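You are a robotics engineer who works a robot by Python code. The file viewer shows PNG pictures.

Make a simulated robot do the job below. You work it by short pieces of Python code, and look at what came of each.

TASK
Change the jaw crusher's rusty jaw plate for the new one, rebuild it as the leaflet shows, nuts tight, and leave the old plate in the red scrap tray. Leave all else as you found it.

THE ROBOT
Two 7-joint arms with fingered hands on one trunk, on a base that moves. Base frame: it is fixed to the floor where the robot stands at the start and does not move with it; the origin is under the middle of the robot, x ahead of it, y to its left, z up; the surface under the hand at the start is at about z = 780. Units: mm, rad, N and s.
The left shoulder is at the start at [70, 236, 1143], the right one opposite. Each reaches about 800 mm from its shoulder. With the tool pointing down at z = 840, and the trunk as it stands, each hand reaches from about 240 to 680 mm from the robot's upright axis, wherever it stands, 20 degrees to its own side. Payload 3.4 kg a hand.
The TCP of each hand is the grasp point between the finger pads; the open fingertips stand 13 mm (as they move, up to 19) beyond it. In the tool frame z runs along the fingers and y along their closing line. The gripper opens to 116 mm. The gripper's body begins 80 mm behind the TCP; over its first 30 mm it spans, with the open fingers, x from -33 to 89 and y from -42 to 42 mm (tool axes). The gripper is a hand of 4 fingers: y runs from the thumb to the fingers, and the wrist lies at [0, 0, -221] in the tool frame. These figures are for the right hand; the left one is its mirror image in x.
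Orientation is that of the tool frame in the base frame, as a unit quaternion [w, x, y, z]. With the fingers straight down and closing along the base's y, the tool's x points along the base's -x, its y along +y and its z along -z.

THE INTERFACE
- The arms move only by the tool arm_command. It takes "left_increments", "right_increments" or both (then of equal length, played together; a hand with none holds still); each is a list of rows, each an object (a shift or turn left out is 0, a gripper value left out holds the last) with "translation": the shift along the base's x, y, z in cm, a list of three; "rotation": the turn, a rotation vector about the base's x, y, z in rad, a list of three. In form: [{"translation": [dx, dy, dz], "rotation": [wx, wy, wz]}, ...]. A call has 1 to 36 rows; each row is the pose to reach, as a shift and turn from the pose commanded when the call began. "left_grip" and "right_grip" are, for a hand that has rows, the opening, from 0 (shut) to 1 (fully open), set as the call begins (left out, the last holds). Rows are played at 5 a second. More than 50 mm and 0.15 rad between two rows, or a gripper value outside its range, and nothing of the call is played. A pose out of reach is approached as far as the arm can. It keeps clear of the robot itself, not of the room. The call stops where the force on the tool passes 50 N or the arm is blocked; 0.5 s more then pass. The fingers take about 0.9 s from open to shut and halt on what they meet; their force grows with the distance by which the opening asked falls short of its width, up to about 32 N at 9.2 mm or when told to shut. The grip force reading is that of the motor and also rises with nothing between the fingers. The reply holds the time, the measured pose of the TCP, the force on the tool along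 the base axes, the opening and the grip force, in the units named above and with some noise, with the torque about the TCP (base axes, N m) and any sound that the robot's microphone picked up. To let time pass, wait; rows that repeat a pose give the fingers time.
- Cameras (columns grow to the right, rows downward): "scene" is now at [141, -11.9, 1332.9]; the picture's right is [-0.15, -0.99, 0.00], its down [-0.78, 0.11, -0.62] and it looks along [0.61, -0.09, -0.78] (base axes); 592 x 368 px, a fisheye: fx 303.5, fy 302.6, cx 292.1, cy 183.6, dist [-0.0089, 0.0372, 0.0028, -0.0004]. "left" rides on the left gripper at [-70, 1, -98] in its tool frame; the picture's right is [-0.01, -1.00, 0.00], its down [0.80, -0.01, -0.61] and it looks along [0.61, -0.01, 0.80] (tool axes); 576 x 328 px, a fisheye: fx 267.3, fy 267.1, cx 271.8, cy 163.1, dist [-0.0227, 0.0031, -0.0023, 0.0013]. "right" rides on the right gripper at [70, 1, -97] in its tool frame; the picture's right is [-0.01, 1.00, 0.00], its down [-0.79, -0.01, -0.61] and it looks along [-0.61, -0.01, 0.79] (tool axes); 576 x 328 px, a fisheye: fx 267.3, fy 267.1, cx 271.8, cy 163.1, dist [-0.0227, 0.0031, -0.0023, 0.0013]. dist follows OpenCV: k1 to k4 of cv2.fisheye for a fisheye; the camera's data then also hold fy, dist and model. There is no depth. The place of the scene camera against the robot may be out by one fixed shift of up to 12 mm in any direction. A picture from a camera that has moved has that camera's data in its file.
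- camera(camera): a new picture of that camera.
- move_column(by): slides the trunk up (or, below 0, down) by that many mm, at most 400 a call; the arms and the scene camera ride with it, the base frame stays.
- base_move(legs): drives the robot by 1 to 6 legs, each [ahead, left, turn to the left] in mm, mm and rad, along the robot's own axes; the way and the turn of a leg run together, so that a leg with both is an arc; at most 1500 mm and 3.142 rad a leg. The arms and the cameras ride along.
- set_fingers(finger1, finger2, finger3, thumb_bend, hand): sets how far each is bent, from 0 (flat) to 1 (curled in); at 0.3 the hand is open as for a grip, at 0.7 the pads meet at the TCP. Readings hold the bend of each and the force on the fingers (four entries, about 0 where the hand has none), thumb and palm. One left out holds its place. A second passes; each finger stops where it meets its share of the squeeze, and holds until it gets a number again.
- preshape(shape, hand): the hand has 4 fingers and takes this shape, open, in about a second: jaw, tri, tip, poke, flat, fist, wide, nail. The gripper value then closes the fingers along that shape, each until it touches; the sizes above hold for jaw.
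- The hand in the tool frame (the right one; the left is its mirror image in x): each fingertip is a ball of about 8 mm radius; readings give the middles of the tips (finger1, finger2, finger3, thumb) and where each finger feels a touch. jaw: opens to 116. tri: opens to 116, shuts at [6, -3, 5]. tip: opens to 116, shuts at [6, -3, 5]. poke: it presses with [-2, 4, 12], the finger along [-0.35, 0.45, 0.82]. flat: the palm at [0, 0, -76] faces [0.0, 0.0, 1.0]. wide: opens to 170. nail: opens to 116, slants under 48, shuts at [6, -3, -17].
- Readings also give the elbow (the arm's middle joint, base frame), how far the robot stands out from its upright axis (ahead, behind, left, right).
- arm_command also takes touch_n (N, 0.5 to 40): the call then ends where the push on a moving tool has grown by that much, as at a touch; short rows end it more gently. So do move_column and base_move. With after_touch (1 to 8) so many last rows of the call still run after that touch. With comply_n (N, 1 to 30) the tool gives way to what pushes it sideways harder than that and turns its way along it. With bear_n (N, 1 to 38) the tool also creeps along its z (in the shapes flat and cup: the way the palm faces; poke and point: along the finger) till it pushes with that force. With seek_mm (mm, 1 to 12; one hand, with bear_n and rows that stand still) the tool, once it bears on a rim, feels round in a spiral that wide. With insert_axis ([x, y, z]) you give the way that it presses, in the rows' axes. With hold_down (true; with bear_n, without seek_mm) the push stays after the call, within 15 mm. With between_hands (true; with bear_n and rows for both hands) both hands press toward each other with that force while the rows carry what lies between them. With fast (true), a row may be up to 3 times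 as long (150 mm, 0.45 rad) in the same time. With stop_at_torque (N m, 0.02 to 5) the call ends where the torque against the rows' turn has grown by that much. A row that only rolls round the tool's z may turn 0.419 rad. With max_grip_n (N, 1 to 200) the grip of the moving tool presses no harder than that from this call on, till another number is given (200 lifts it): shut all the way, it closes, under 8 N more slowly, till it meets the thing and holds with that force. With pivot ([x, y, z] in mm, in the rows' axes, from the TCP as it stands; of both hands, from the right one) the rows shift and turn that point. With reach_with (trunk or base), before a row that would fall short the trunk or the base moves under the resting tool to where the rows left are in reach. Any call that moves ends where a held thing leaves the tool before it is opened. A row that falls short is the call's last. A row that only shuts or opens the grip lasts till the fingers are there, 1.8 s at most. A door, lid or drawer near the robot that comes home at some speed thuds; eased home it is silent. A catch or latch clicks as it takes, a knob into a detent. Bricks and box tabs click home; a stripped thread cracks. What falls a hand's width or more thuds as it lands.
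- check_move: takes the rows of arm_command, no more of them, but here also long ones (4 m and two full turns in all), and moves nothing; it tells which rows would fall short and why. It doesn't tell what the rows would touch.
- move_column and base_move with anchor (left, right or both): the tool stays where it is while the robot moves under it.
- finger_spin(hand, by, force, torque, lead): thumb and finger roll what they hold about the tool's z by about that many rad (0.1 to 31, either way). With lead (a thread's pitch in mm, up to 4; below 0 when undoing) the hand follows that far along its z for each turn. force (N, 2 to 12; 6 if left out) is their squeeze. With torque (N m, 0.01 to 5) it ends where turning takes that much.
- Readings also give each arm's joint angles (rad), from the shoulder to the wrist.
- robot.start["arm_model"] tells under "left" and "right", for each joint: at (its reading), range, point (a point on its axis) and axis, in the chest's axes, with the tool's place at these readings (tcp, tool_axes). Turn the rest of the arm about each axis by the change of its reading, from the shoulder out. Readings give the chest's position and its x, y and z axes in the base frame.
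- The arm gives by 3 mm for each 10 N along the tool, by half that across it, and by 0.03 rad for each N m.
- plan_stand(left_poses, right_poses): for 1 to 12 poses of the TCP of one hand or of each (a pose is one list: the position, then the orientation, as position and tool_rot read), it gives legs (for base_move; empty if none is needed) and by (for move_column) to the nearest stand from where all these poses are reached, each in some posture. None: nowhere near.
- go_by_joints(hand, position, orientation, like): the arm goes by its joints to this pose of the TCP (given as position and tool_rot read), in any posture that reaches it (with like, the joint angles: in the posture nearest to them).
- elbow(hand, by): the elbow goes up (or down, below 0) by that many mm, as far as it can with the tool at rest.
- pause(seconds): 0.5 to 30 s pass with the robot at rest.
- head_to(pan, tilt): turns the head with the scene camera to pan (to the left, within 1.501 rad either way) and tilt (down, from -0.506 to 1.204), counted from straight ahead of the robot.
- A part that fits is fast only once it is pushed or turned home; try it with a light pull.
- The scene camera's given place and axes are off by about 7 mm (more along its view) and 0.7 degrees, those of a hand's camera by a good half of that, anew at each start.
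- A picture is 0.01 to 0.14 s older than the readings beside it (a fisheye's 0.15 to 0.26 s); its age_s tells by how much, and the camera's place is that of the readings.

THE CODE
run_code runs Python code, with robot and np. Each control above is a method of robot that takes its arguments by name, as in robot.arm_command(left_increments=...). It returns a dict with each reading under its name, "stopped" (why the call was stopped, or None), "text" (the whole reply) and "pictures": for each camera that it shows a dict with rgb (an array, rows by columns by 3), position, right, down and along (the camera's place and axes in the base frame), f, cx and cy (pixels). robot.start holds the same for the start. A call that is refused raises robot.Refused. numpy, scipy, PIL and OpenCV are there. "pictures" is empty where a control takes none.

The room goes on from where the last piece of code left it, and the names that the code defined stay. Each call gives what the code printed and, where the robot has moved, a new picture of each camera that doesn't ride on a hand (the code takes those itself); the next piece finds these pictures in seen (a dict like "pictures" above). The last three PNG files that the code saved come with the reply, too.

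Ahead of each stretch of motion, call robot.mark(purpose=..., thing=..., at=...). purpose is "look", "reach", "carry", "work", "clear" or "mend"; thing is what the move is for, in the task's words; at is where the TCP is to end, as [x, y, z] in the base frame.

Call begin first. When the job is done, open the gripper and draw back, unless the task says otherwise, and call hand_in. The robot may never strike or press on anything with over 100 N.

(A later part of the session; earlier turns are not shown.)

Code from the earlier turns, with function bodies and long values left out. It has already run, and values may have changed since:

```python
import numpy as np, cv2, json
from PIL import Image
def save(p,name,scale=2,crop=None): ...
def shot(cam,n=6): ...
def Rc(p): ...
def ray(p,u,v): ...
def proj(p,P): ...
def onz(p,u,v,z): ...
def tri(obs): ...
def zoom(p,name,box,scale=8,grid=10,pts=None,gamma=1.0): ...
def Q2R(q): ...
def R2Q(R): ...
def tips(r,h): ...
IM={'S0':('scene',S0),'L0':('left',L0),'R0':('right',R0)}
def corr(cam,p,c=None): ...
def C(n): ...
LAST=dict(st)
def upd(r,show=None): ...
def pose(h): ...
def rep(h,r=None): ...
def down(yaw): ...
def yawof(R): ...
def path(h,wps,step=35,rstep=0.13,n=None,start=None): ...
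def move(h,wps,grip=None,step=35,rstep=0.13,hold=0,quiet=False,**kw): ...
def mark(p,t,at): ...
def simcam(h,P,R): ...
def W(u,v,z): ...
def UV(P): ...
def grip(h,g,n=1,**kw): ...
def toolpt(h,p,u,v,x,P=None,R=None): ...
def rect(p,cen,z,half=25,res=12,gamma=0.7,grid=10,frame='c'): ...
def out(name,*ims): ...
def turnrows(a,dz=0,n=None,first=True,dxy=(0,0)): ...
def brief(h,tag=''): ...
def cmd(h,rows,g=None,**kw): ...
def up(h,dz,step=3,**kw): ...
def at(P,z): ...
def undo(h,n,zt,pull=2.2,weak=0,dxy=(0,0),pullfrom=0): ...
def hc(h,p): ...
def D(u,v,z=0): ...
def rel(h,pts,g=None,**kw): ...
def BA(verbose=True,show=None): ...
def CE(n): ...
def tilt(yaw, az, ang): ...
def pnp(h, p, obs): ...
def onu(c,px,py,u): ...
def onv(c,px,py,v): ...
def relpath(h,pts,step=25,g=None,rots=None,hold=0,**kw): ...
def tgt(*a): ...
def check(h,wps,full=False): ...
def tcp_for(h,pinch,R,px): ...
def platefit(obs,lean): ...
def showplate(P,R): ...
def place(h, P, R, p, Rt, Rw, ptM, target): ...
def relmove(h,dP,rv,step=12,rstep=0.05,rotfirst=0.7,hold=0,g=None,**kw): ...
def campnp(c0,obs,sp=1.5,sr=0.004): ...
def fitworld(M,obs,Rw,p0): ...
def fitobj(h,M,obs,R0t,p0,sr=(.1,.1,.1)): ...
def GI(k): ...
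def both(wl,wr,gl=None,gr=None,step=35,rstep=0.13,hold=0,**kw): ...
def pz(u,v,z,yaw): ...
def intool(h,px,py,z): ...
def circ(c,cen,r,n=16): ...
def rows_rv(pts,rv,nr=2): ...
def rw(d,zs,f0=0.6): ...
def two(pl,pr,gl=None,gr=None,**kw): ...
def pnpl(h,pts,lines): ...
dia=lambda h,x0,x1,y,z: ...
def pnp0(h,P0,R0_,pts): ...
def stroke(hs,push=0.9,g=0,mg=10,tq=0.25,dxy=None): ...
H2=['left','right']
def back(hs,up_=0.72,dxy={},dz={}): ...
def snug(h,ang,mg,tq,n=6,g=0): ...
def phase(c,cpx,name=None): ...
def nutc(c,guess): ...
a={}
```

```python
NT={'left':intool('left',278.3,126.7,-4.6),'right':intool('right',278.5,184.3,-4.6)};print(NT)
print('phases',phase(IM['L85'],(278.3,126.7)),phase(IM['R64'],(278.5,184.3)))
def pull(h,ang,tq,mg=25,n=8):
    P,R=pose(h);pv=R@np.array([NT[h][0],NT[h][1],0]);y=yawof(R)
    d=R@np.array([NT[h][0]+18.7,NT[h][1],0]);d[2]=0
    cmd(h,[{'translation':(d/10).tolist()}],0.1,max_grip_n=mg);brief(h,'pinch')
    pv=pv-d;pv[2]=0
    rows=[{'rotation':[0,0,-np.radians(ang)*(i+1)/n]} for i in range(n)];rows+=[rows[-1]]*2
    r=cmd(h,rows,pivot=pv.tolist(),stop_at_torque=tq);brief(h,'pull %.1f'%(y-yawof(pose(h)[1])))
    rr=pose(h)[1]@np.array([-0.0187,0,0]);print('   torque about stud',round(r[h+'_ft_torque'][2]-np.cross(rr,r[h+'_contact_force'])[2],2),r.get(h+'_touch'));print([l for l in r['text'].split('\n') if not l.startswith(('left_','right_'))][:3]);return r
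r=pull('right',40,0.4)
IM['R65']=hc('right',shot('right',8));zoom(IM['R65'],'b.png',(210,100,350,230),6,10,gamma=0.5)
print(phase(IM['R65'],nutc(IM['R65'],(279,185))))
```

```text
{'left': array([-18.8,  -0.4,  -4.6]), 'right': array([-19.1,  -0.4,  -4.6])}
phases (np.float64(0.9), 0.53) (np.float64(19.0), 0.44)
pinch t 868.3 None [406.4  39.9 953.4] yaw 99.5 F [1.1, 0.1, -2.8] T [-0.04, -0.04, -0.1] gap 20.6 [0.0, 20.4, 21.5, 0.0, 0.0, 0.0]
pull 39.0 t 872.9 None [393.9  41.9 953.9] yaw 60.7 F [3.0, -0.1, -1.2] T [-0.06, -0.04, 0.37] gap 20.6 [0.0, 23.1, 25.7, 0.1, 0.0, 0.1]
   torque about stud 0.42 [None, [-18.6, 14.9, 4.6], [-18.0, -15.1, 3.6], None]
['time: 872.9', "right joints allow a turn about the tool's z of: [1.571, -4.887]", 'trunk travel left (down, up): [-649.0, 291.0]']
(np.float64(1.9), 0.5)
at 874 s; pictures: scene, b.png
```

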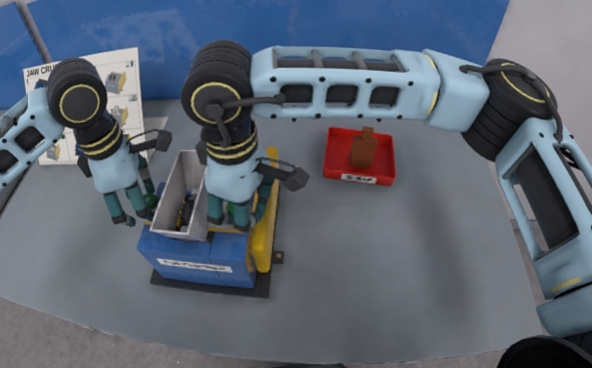

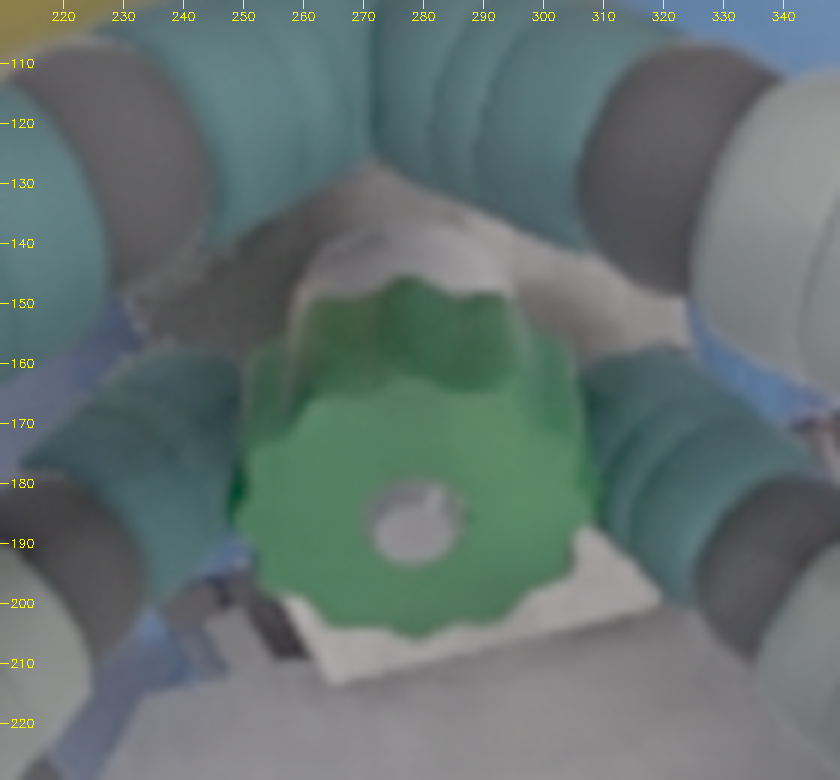

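```python
r=pull('left',40,0.4)
IM['L86']=hc('left',shot('left',8));zoom(IM['L86'],'a.png',(206,70,346,200),6,10,gamma=0.5)
print(phase(IM['L86'],nutc(IM['L86'],(278,128))))
```

```text
pinch t 877.3 None [427.3 219.7 955.8] yaw -78.6 F [2.4, -1.4, -1.7] T [0.09, -0.07, 0.03] gap 22.0 [24.4, 0.1, 0.0, 0.0, 23.2, 0.1]
pull 29.3 t 880.3 stopped in row 7 (left hand): the torque grew by the amount asked; the commanded pose is now the measured one [435.2 218.  956.1] yaw -107.8 F [1.3, -1.0, -0.3] T [0.02, -0.03, 0.31] gap 21.3 [26.3, 0.0, 0.1, 0.1, 25.0, 0.0]
   torque about stud 0.28 [[-19.1, 14.3, 3.5], None, None, [-19.3, -13.9, 3.8]]
['time: 880.3', "left joints allow a turn about the tool's z of: [3.665, -2.269]", 'trunk travel left (down, up): [-648.0, 292.0]']
(np.float64(11.2), 0.27)
at 881 s; pictures: scene, a.png
```

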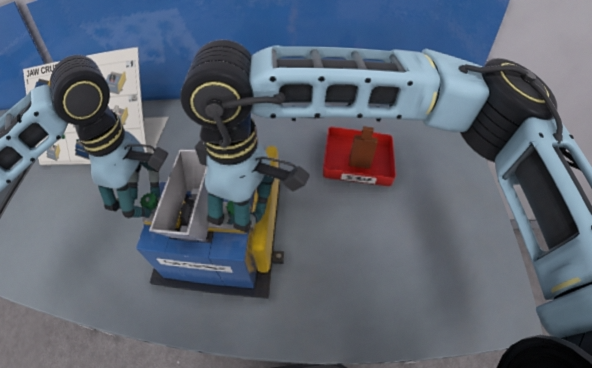

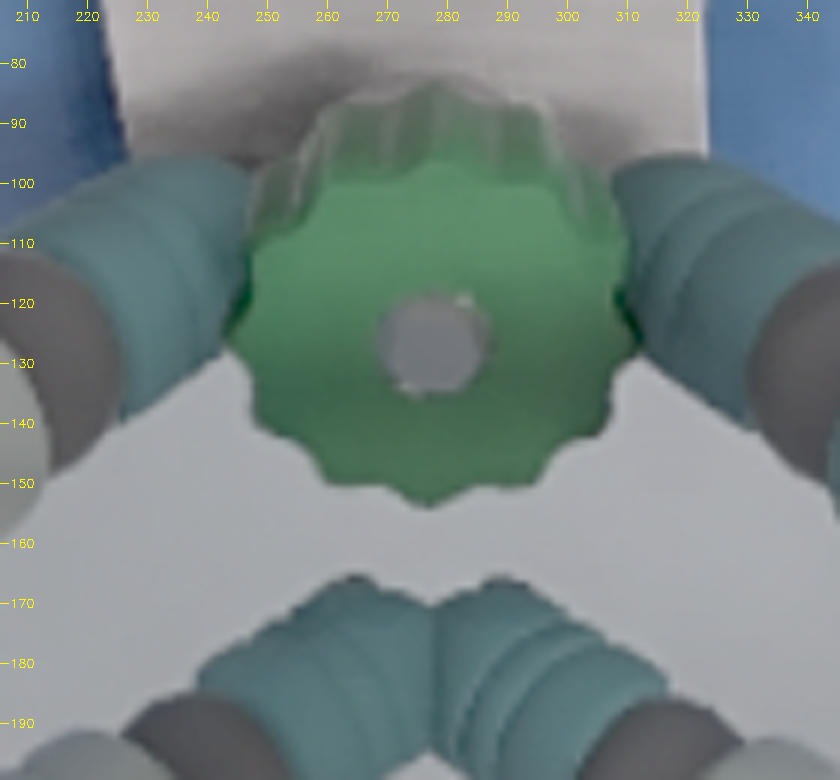

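```python
mark('clear','green nuts',W(-10,-260,1010))
r=two([[0,0,0]],[[0,0,0]],0.33,0.33,max_grip_n=200)
IM['L87']=hc('left',shot('left',6));IM['R66']=hc('right',shot('right',6))
print(phase(IM['L87'],nutc(IM['L87'],(278,128))),phase(IM['R66'],nutc(IM['R66'],(279,185))))
r=two([D(0,2,8),D(0,8,22),D(0,22,40)],[D(0,-2,8),D(0,-8,22),D(0,-22,40)])
IM['L88']=hc('left',shot('left',6));IM['R67']=hc('right',shot('right',6))
r=both([(W(-10,260,1020),down(-101))],[(W(-10,-270,1020),down(79))],gl=1.0,gr=1.0,hold=1)
IM['S70']=corr('scene',shot('scene',10));IM['L89']=hc('left',shot('left',6));IM['R68']=hc('right',shot('right',6))
S0=GI('S0')
a=cv2.resize(S0['rgb'],None,fx=2,fy=2,interpolation=cv2.INTER_CUBIC);b=cv2.resize(IM['S70']['rgb'],None,fx=2,fy=2,interpolation=cv2.INTER_CUBIC)
Image.fromarray(np.vstack([a,b])).save('a.png')
zoom(IM['S70'],'b.png',(120,120,290,300),6,0,gamma=0.8)
a=cv2.resize(IM['L88']['rgb'],None,fx=2,fy=2,interpolation=cv2.INTER_CUBIC);b=cv2.resize(IM['R67']['rgb'],None,fx=2,fy=2,interpolation=cv2.INTER_CUBIC)
Image.fromarray(np.vstack([a,b])).save('c.png')
```

```text
L t 883.1 None [435.4 218.1 955.8] yaw -108.4 F [-0.4, -0.3, -0.2] T [0.02, 0.02, 0.01] gap 38.3 [0.1, 0.1, 0.0, 0.0, 0.0, 0.0]
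R t 883.1 None [393.9  42.  954.3] yaw 60.6 F [0.7, -0.2, 0.2] T [0.05, -0.01, -0.01] gap 39.4 [0.1, 0.0, 0.0, 0.0, 0.0, 0.1]
(np.float64(12.0), 0.26) (np.float64(2.7), 0.52)
L t 884.2 None [440.  241.4 996.4] yaw -108.4 F [-0.3, -1.2, -0.3] T [0.01, -0.01, -0.05] gap 38.3 [0.0, 0.1, 0.0, 0.0, 0.0, 0.0]
R t 884.2 None [388.8  19.5 995.7] yaw 60.6 F [0.9, -1.0, -0.2] T [-0.02, 0.0, -0.01] gap 39.4 [0.0, 0.0, 0.0, 0.0, 0.0, 0.0]
L t 885.9 None [ 456.1  384.8 1017.7] yaw -100.9 F [0.0, 0.1, 0.1] T [-0.02, 0.03, -0.01] gap 116.0 [0.0, 0.0, 0.1, 0.0, 0.1, 0.0]
R t 885.9 None [ 356.  -135.4 1020.3] yaw 78.9 F [-0.1, 0.2, 0.2] T [0.03, -0.01, 0.01] gap 115.2 [0.0, 0.0, 0.0, 0.0, 0.0, 0.1]
at 886 s; pictures: scene, a.png, b.png, c.png
```

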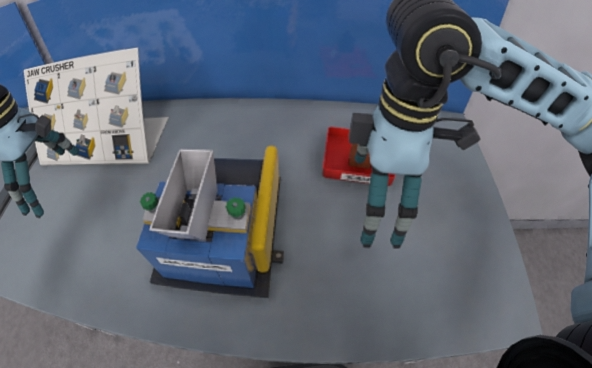

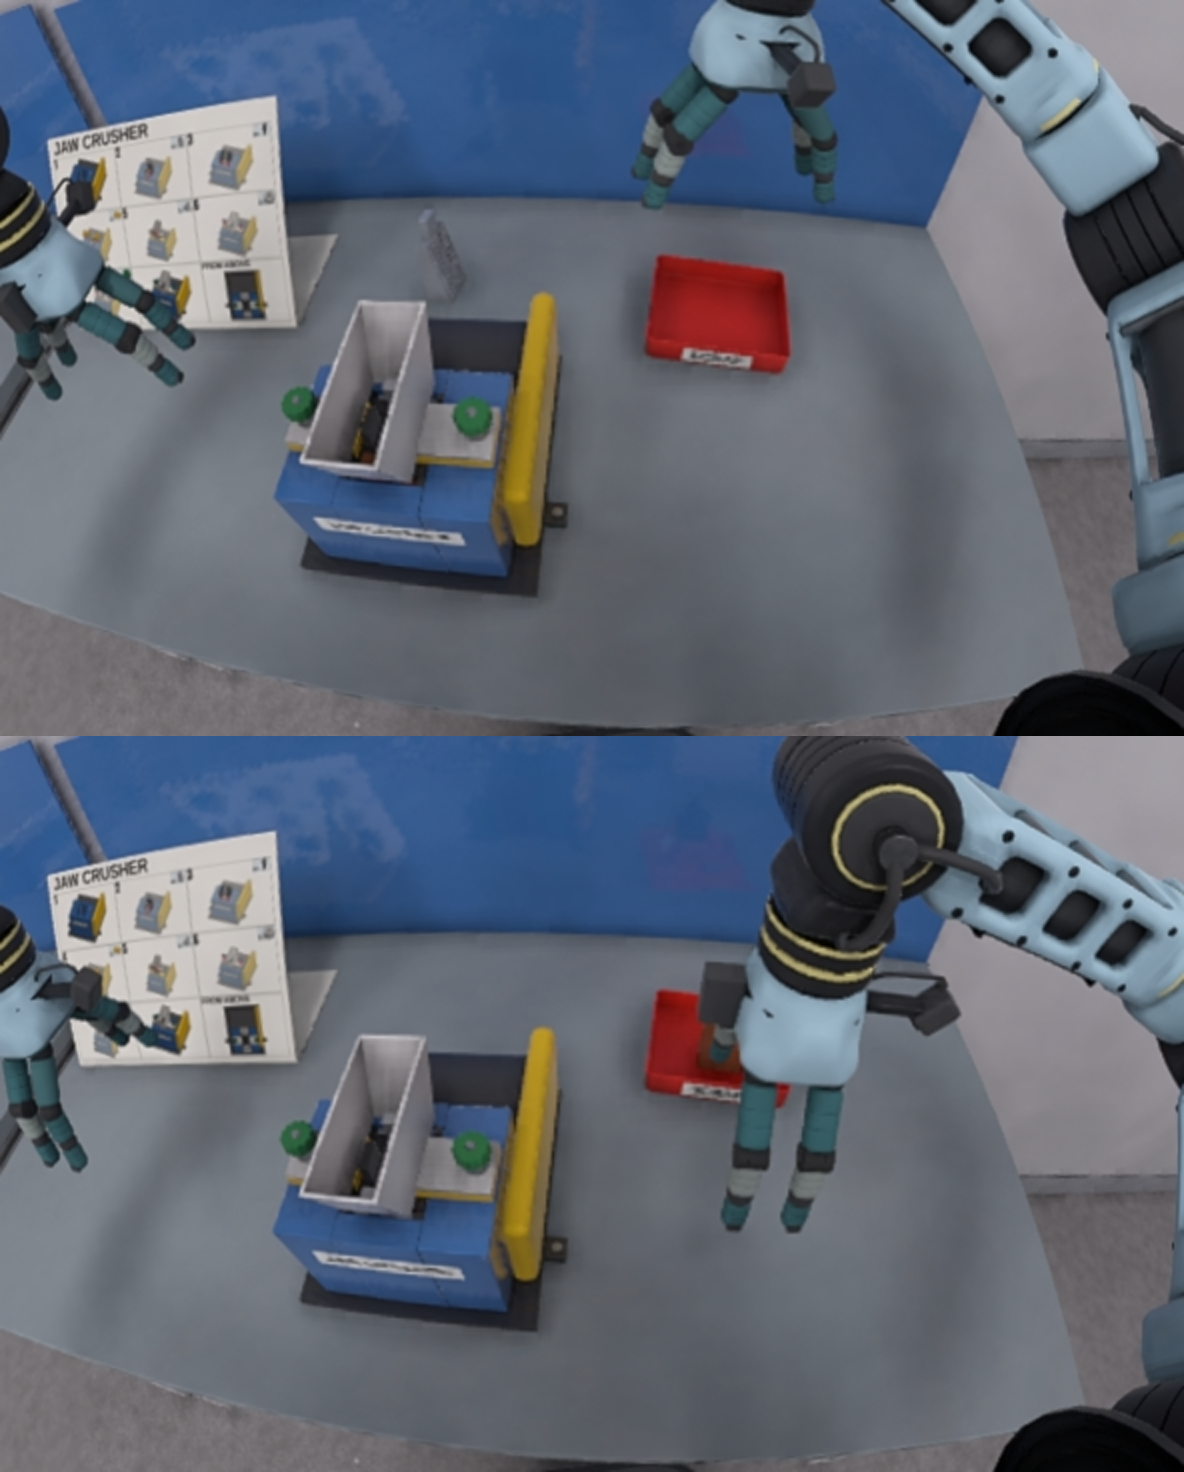

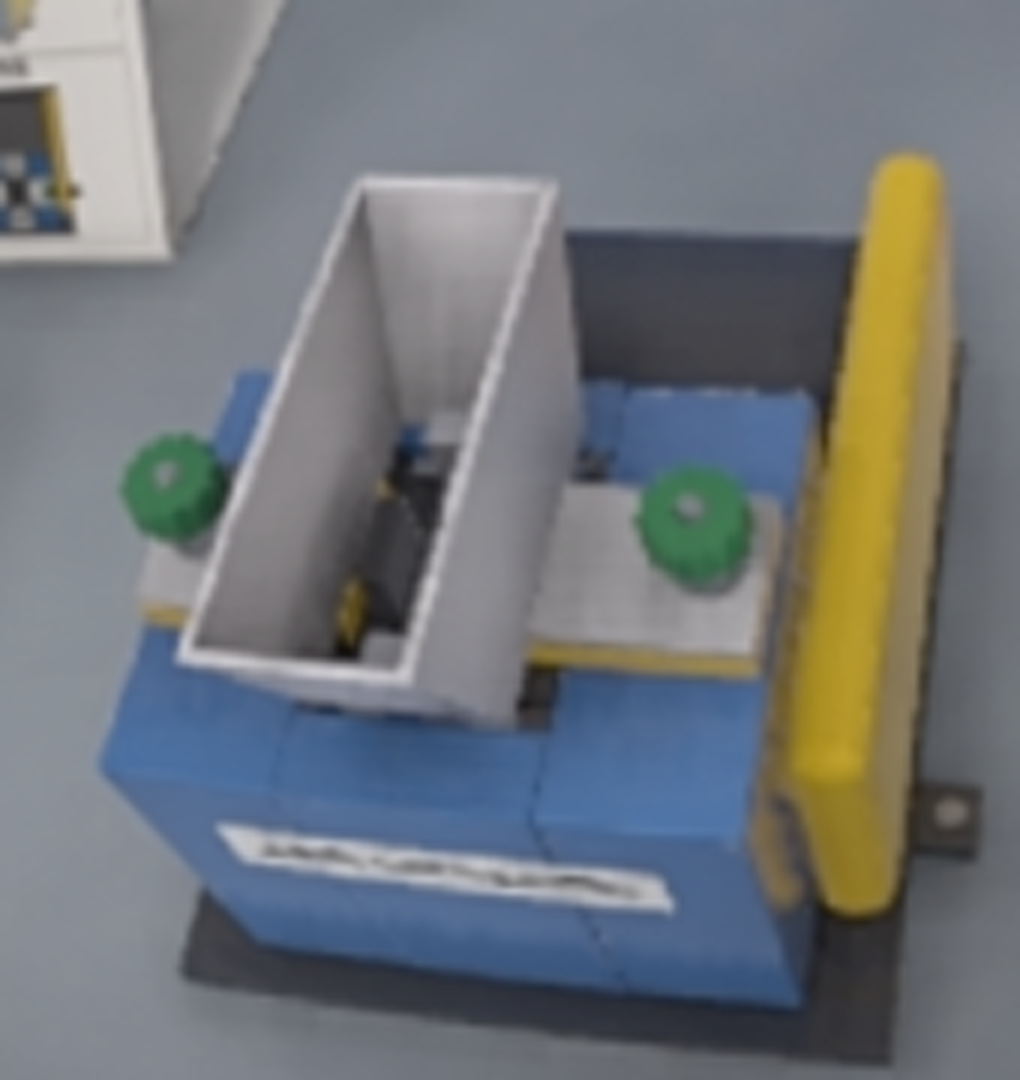

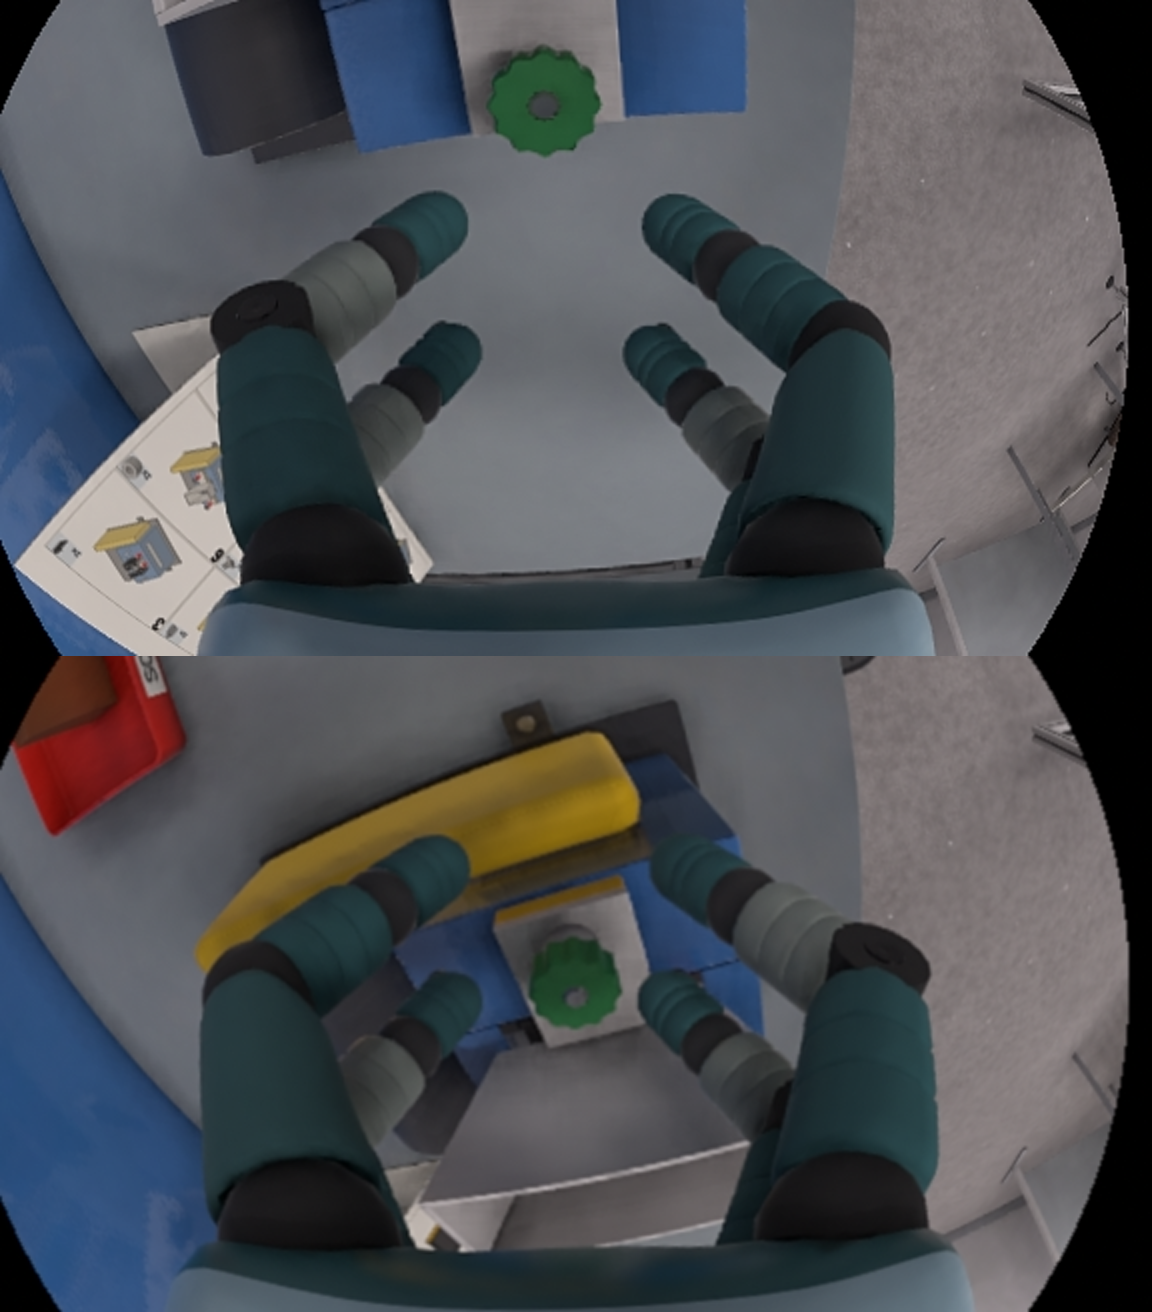

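```python
zoom(IM['R68'],'a.png',(0,0,576,328),2,0,gamma=0.8)
zoom(IM['R68'],'b.png',(210,190,350,300),8,0,gamma=0.7)
```

```text
at 886 s; pictures: a.png, b.png
```

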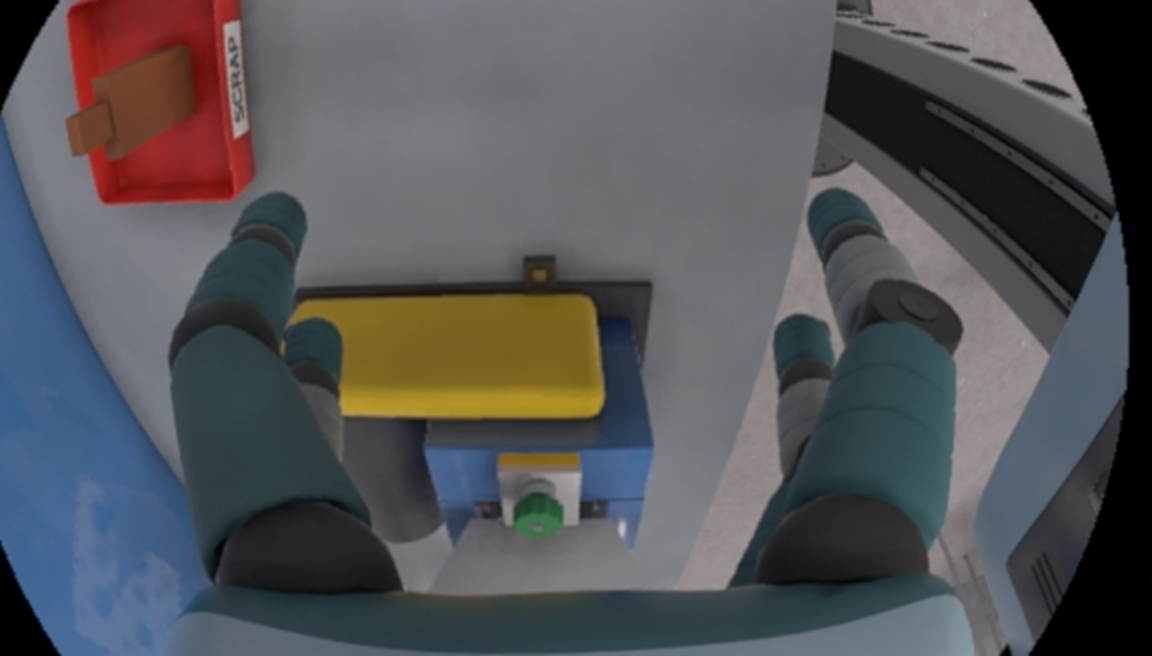

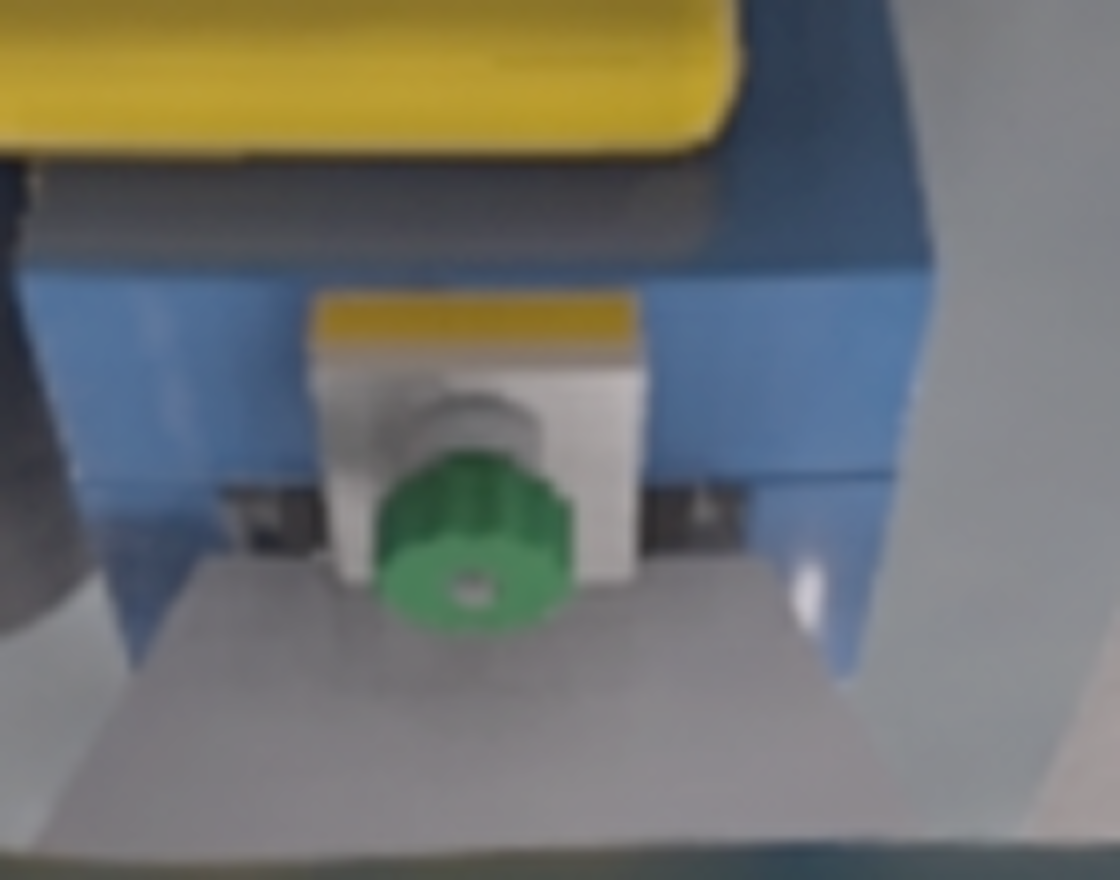

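Request:
hand_in()

```text
Handed in.
```

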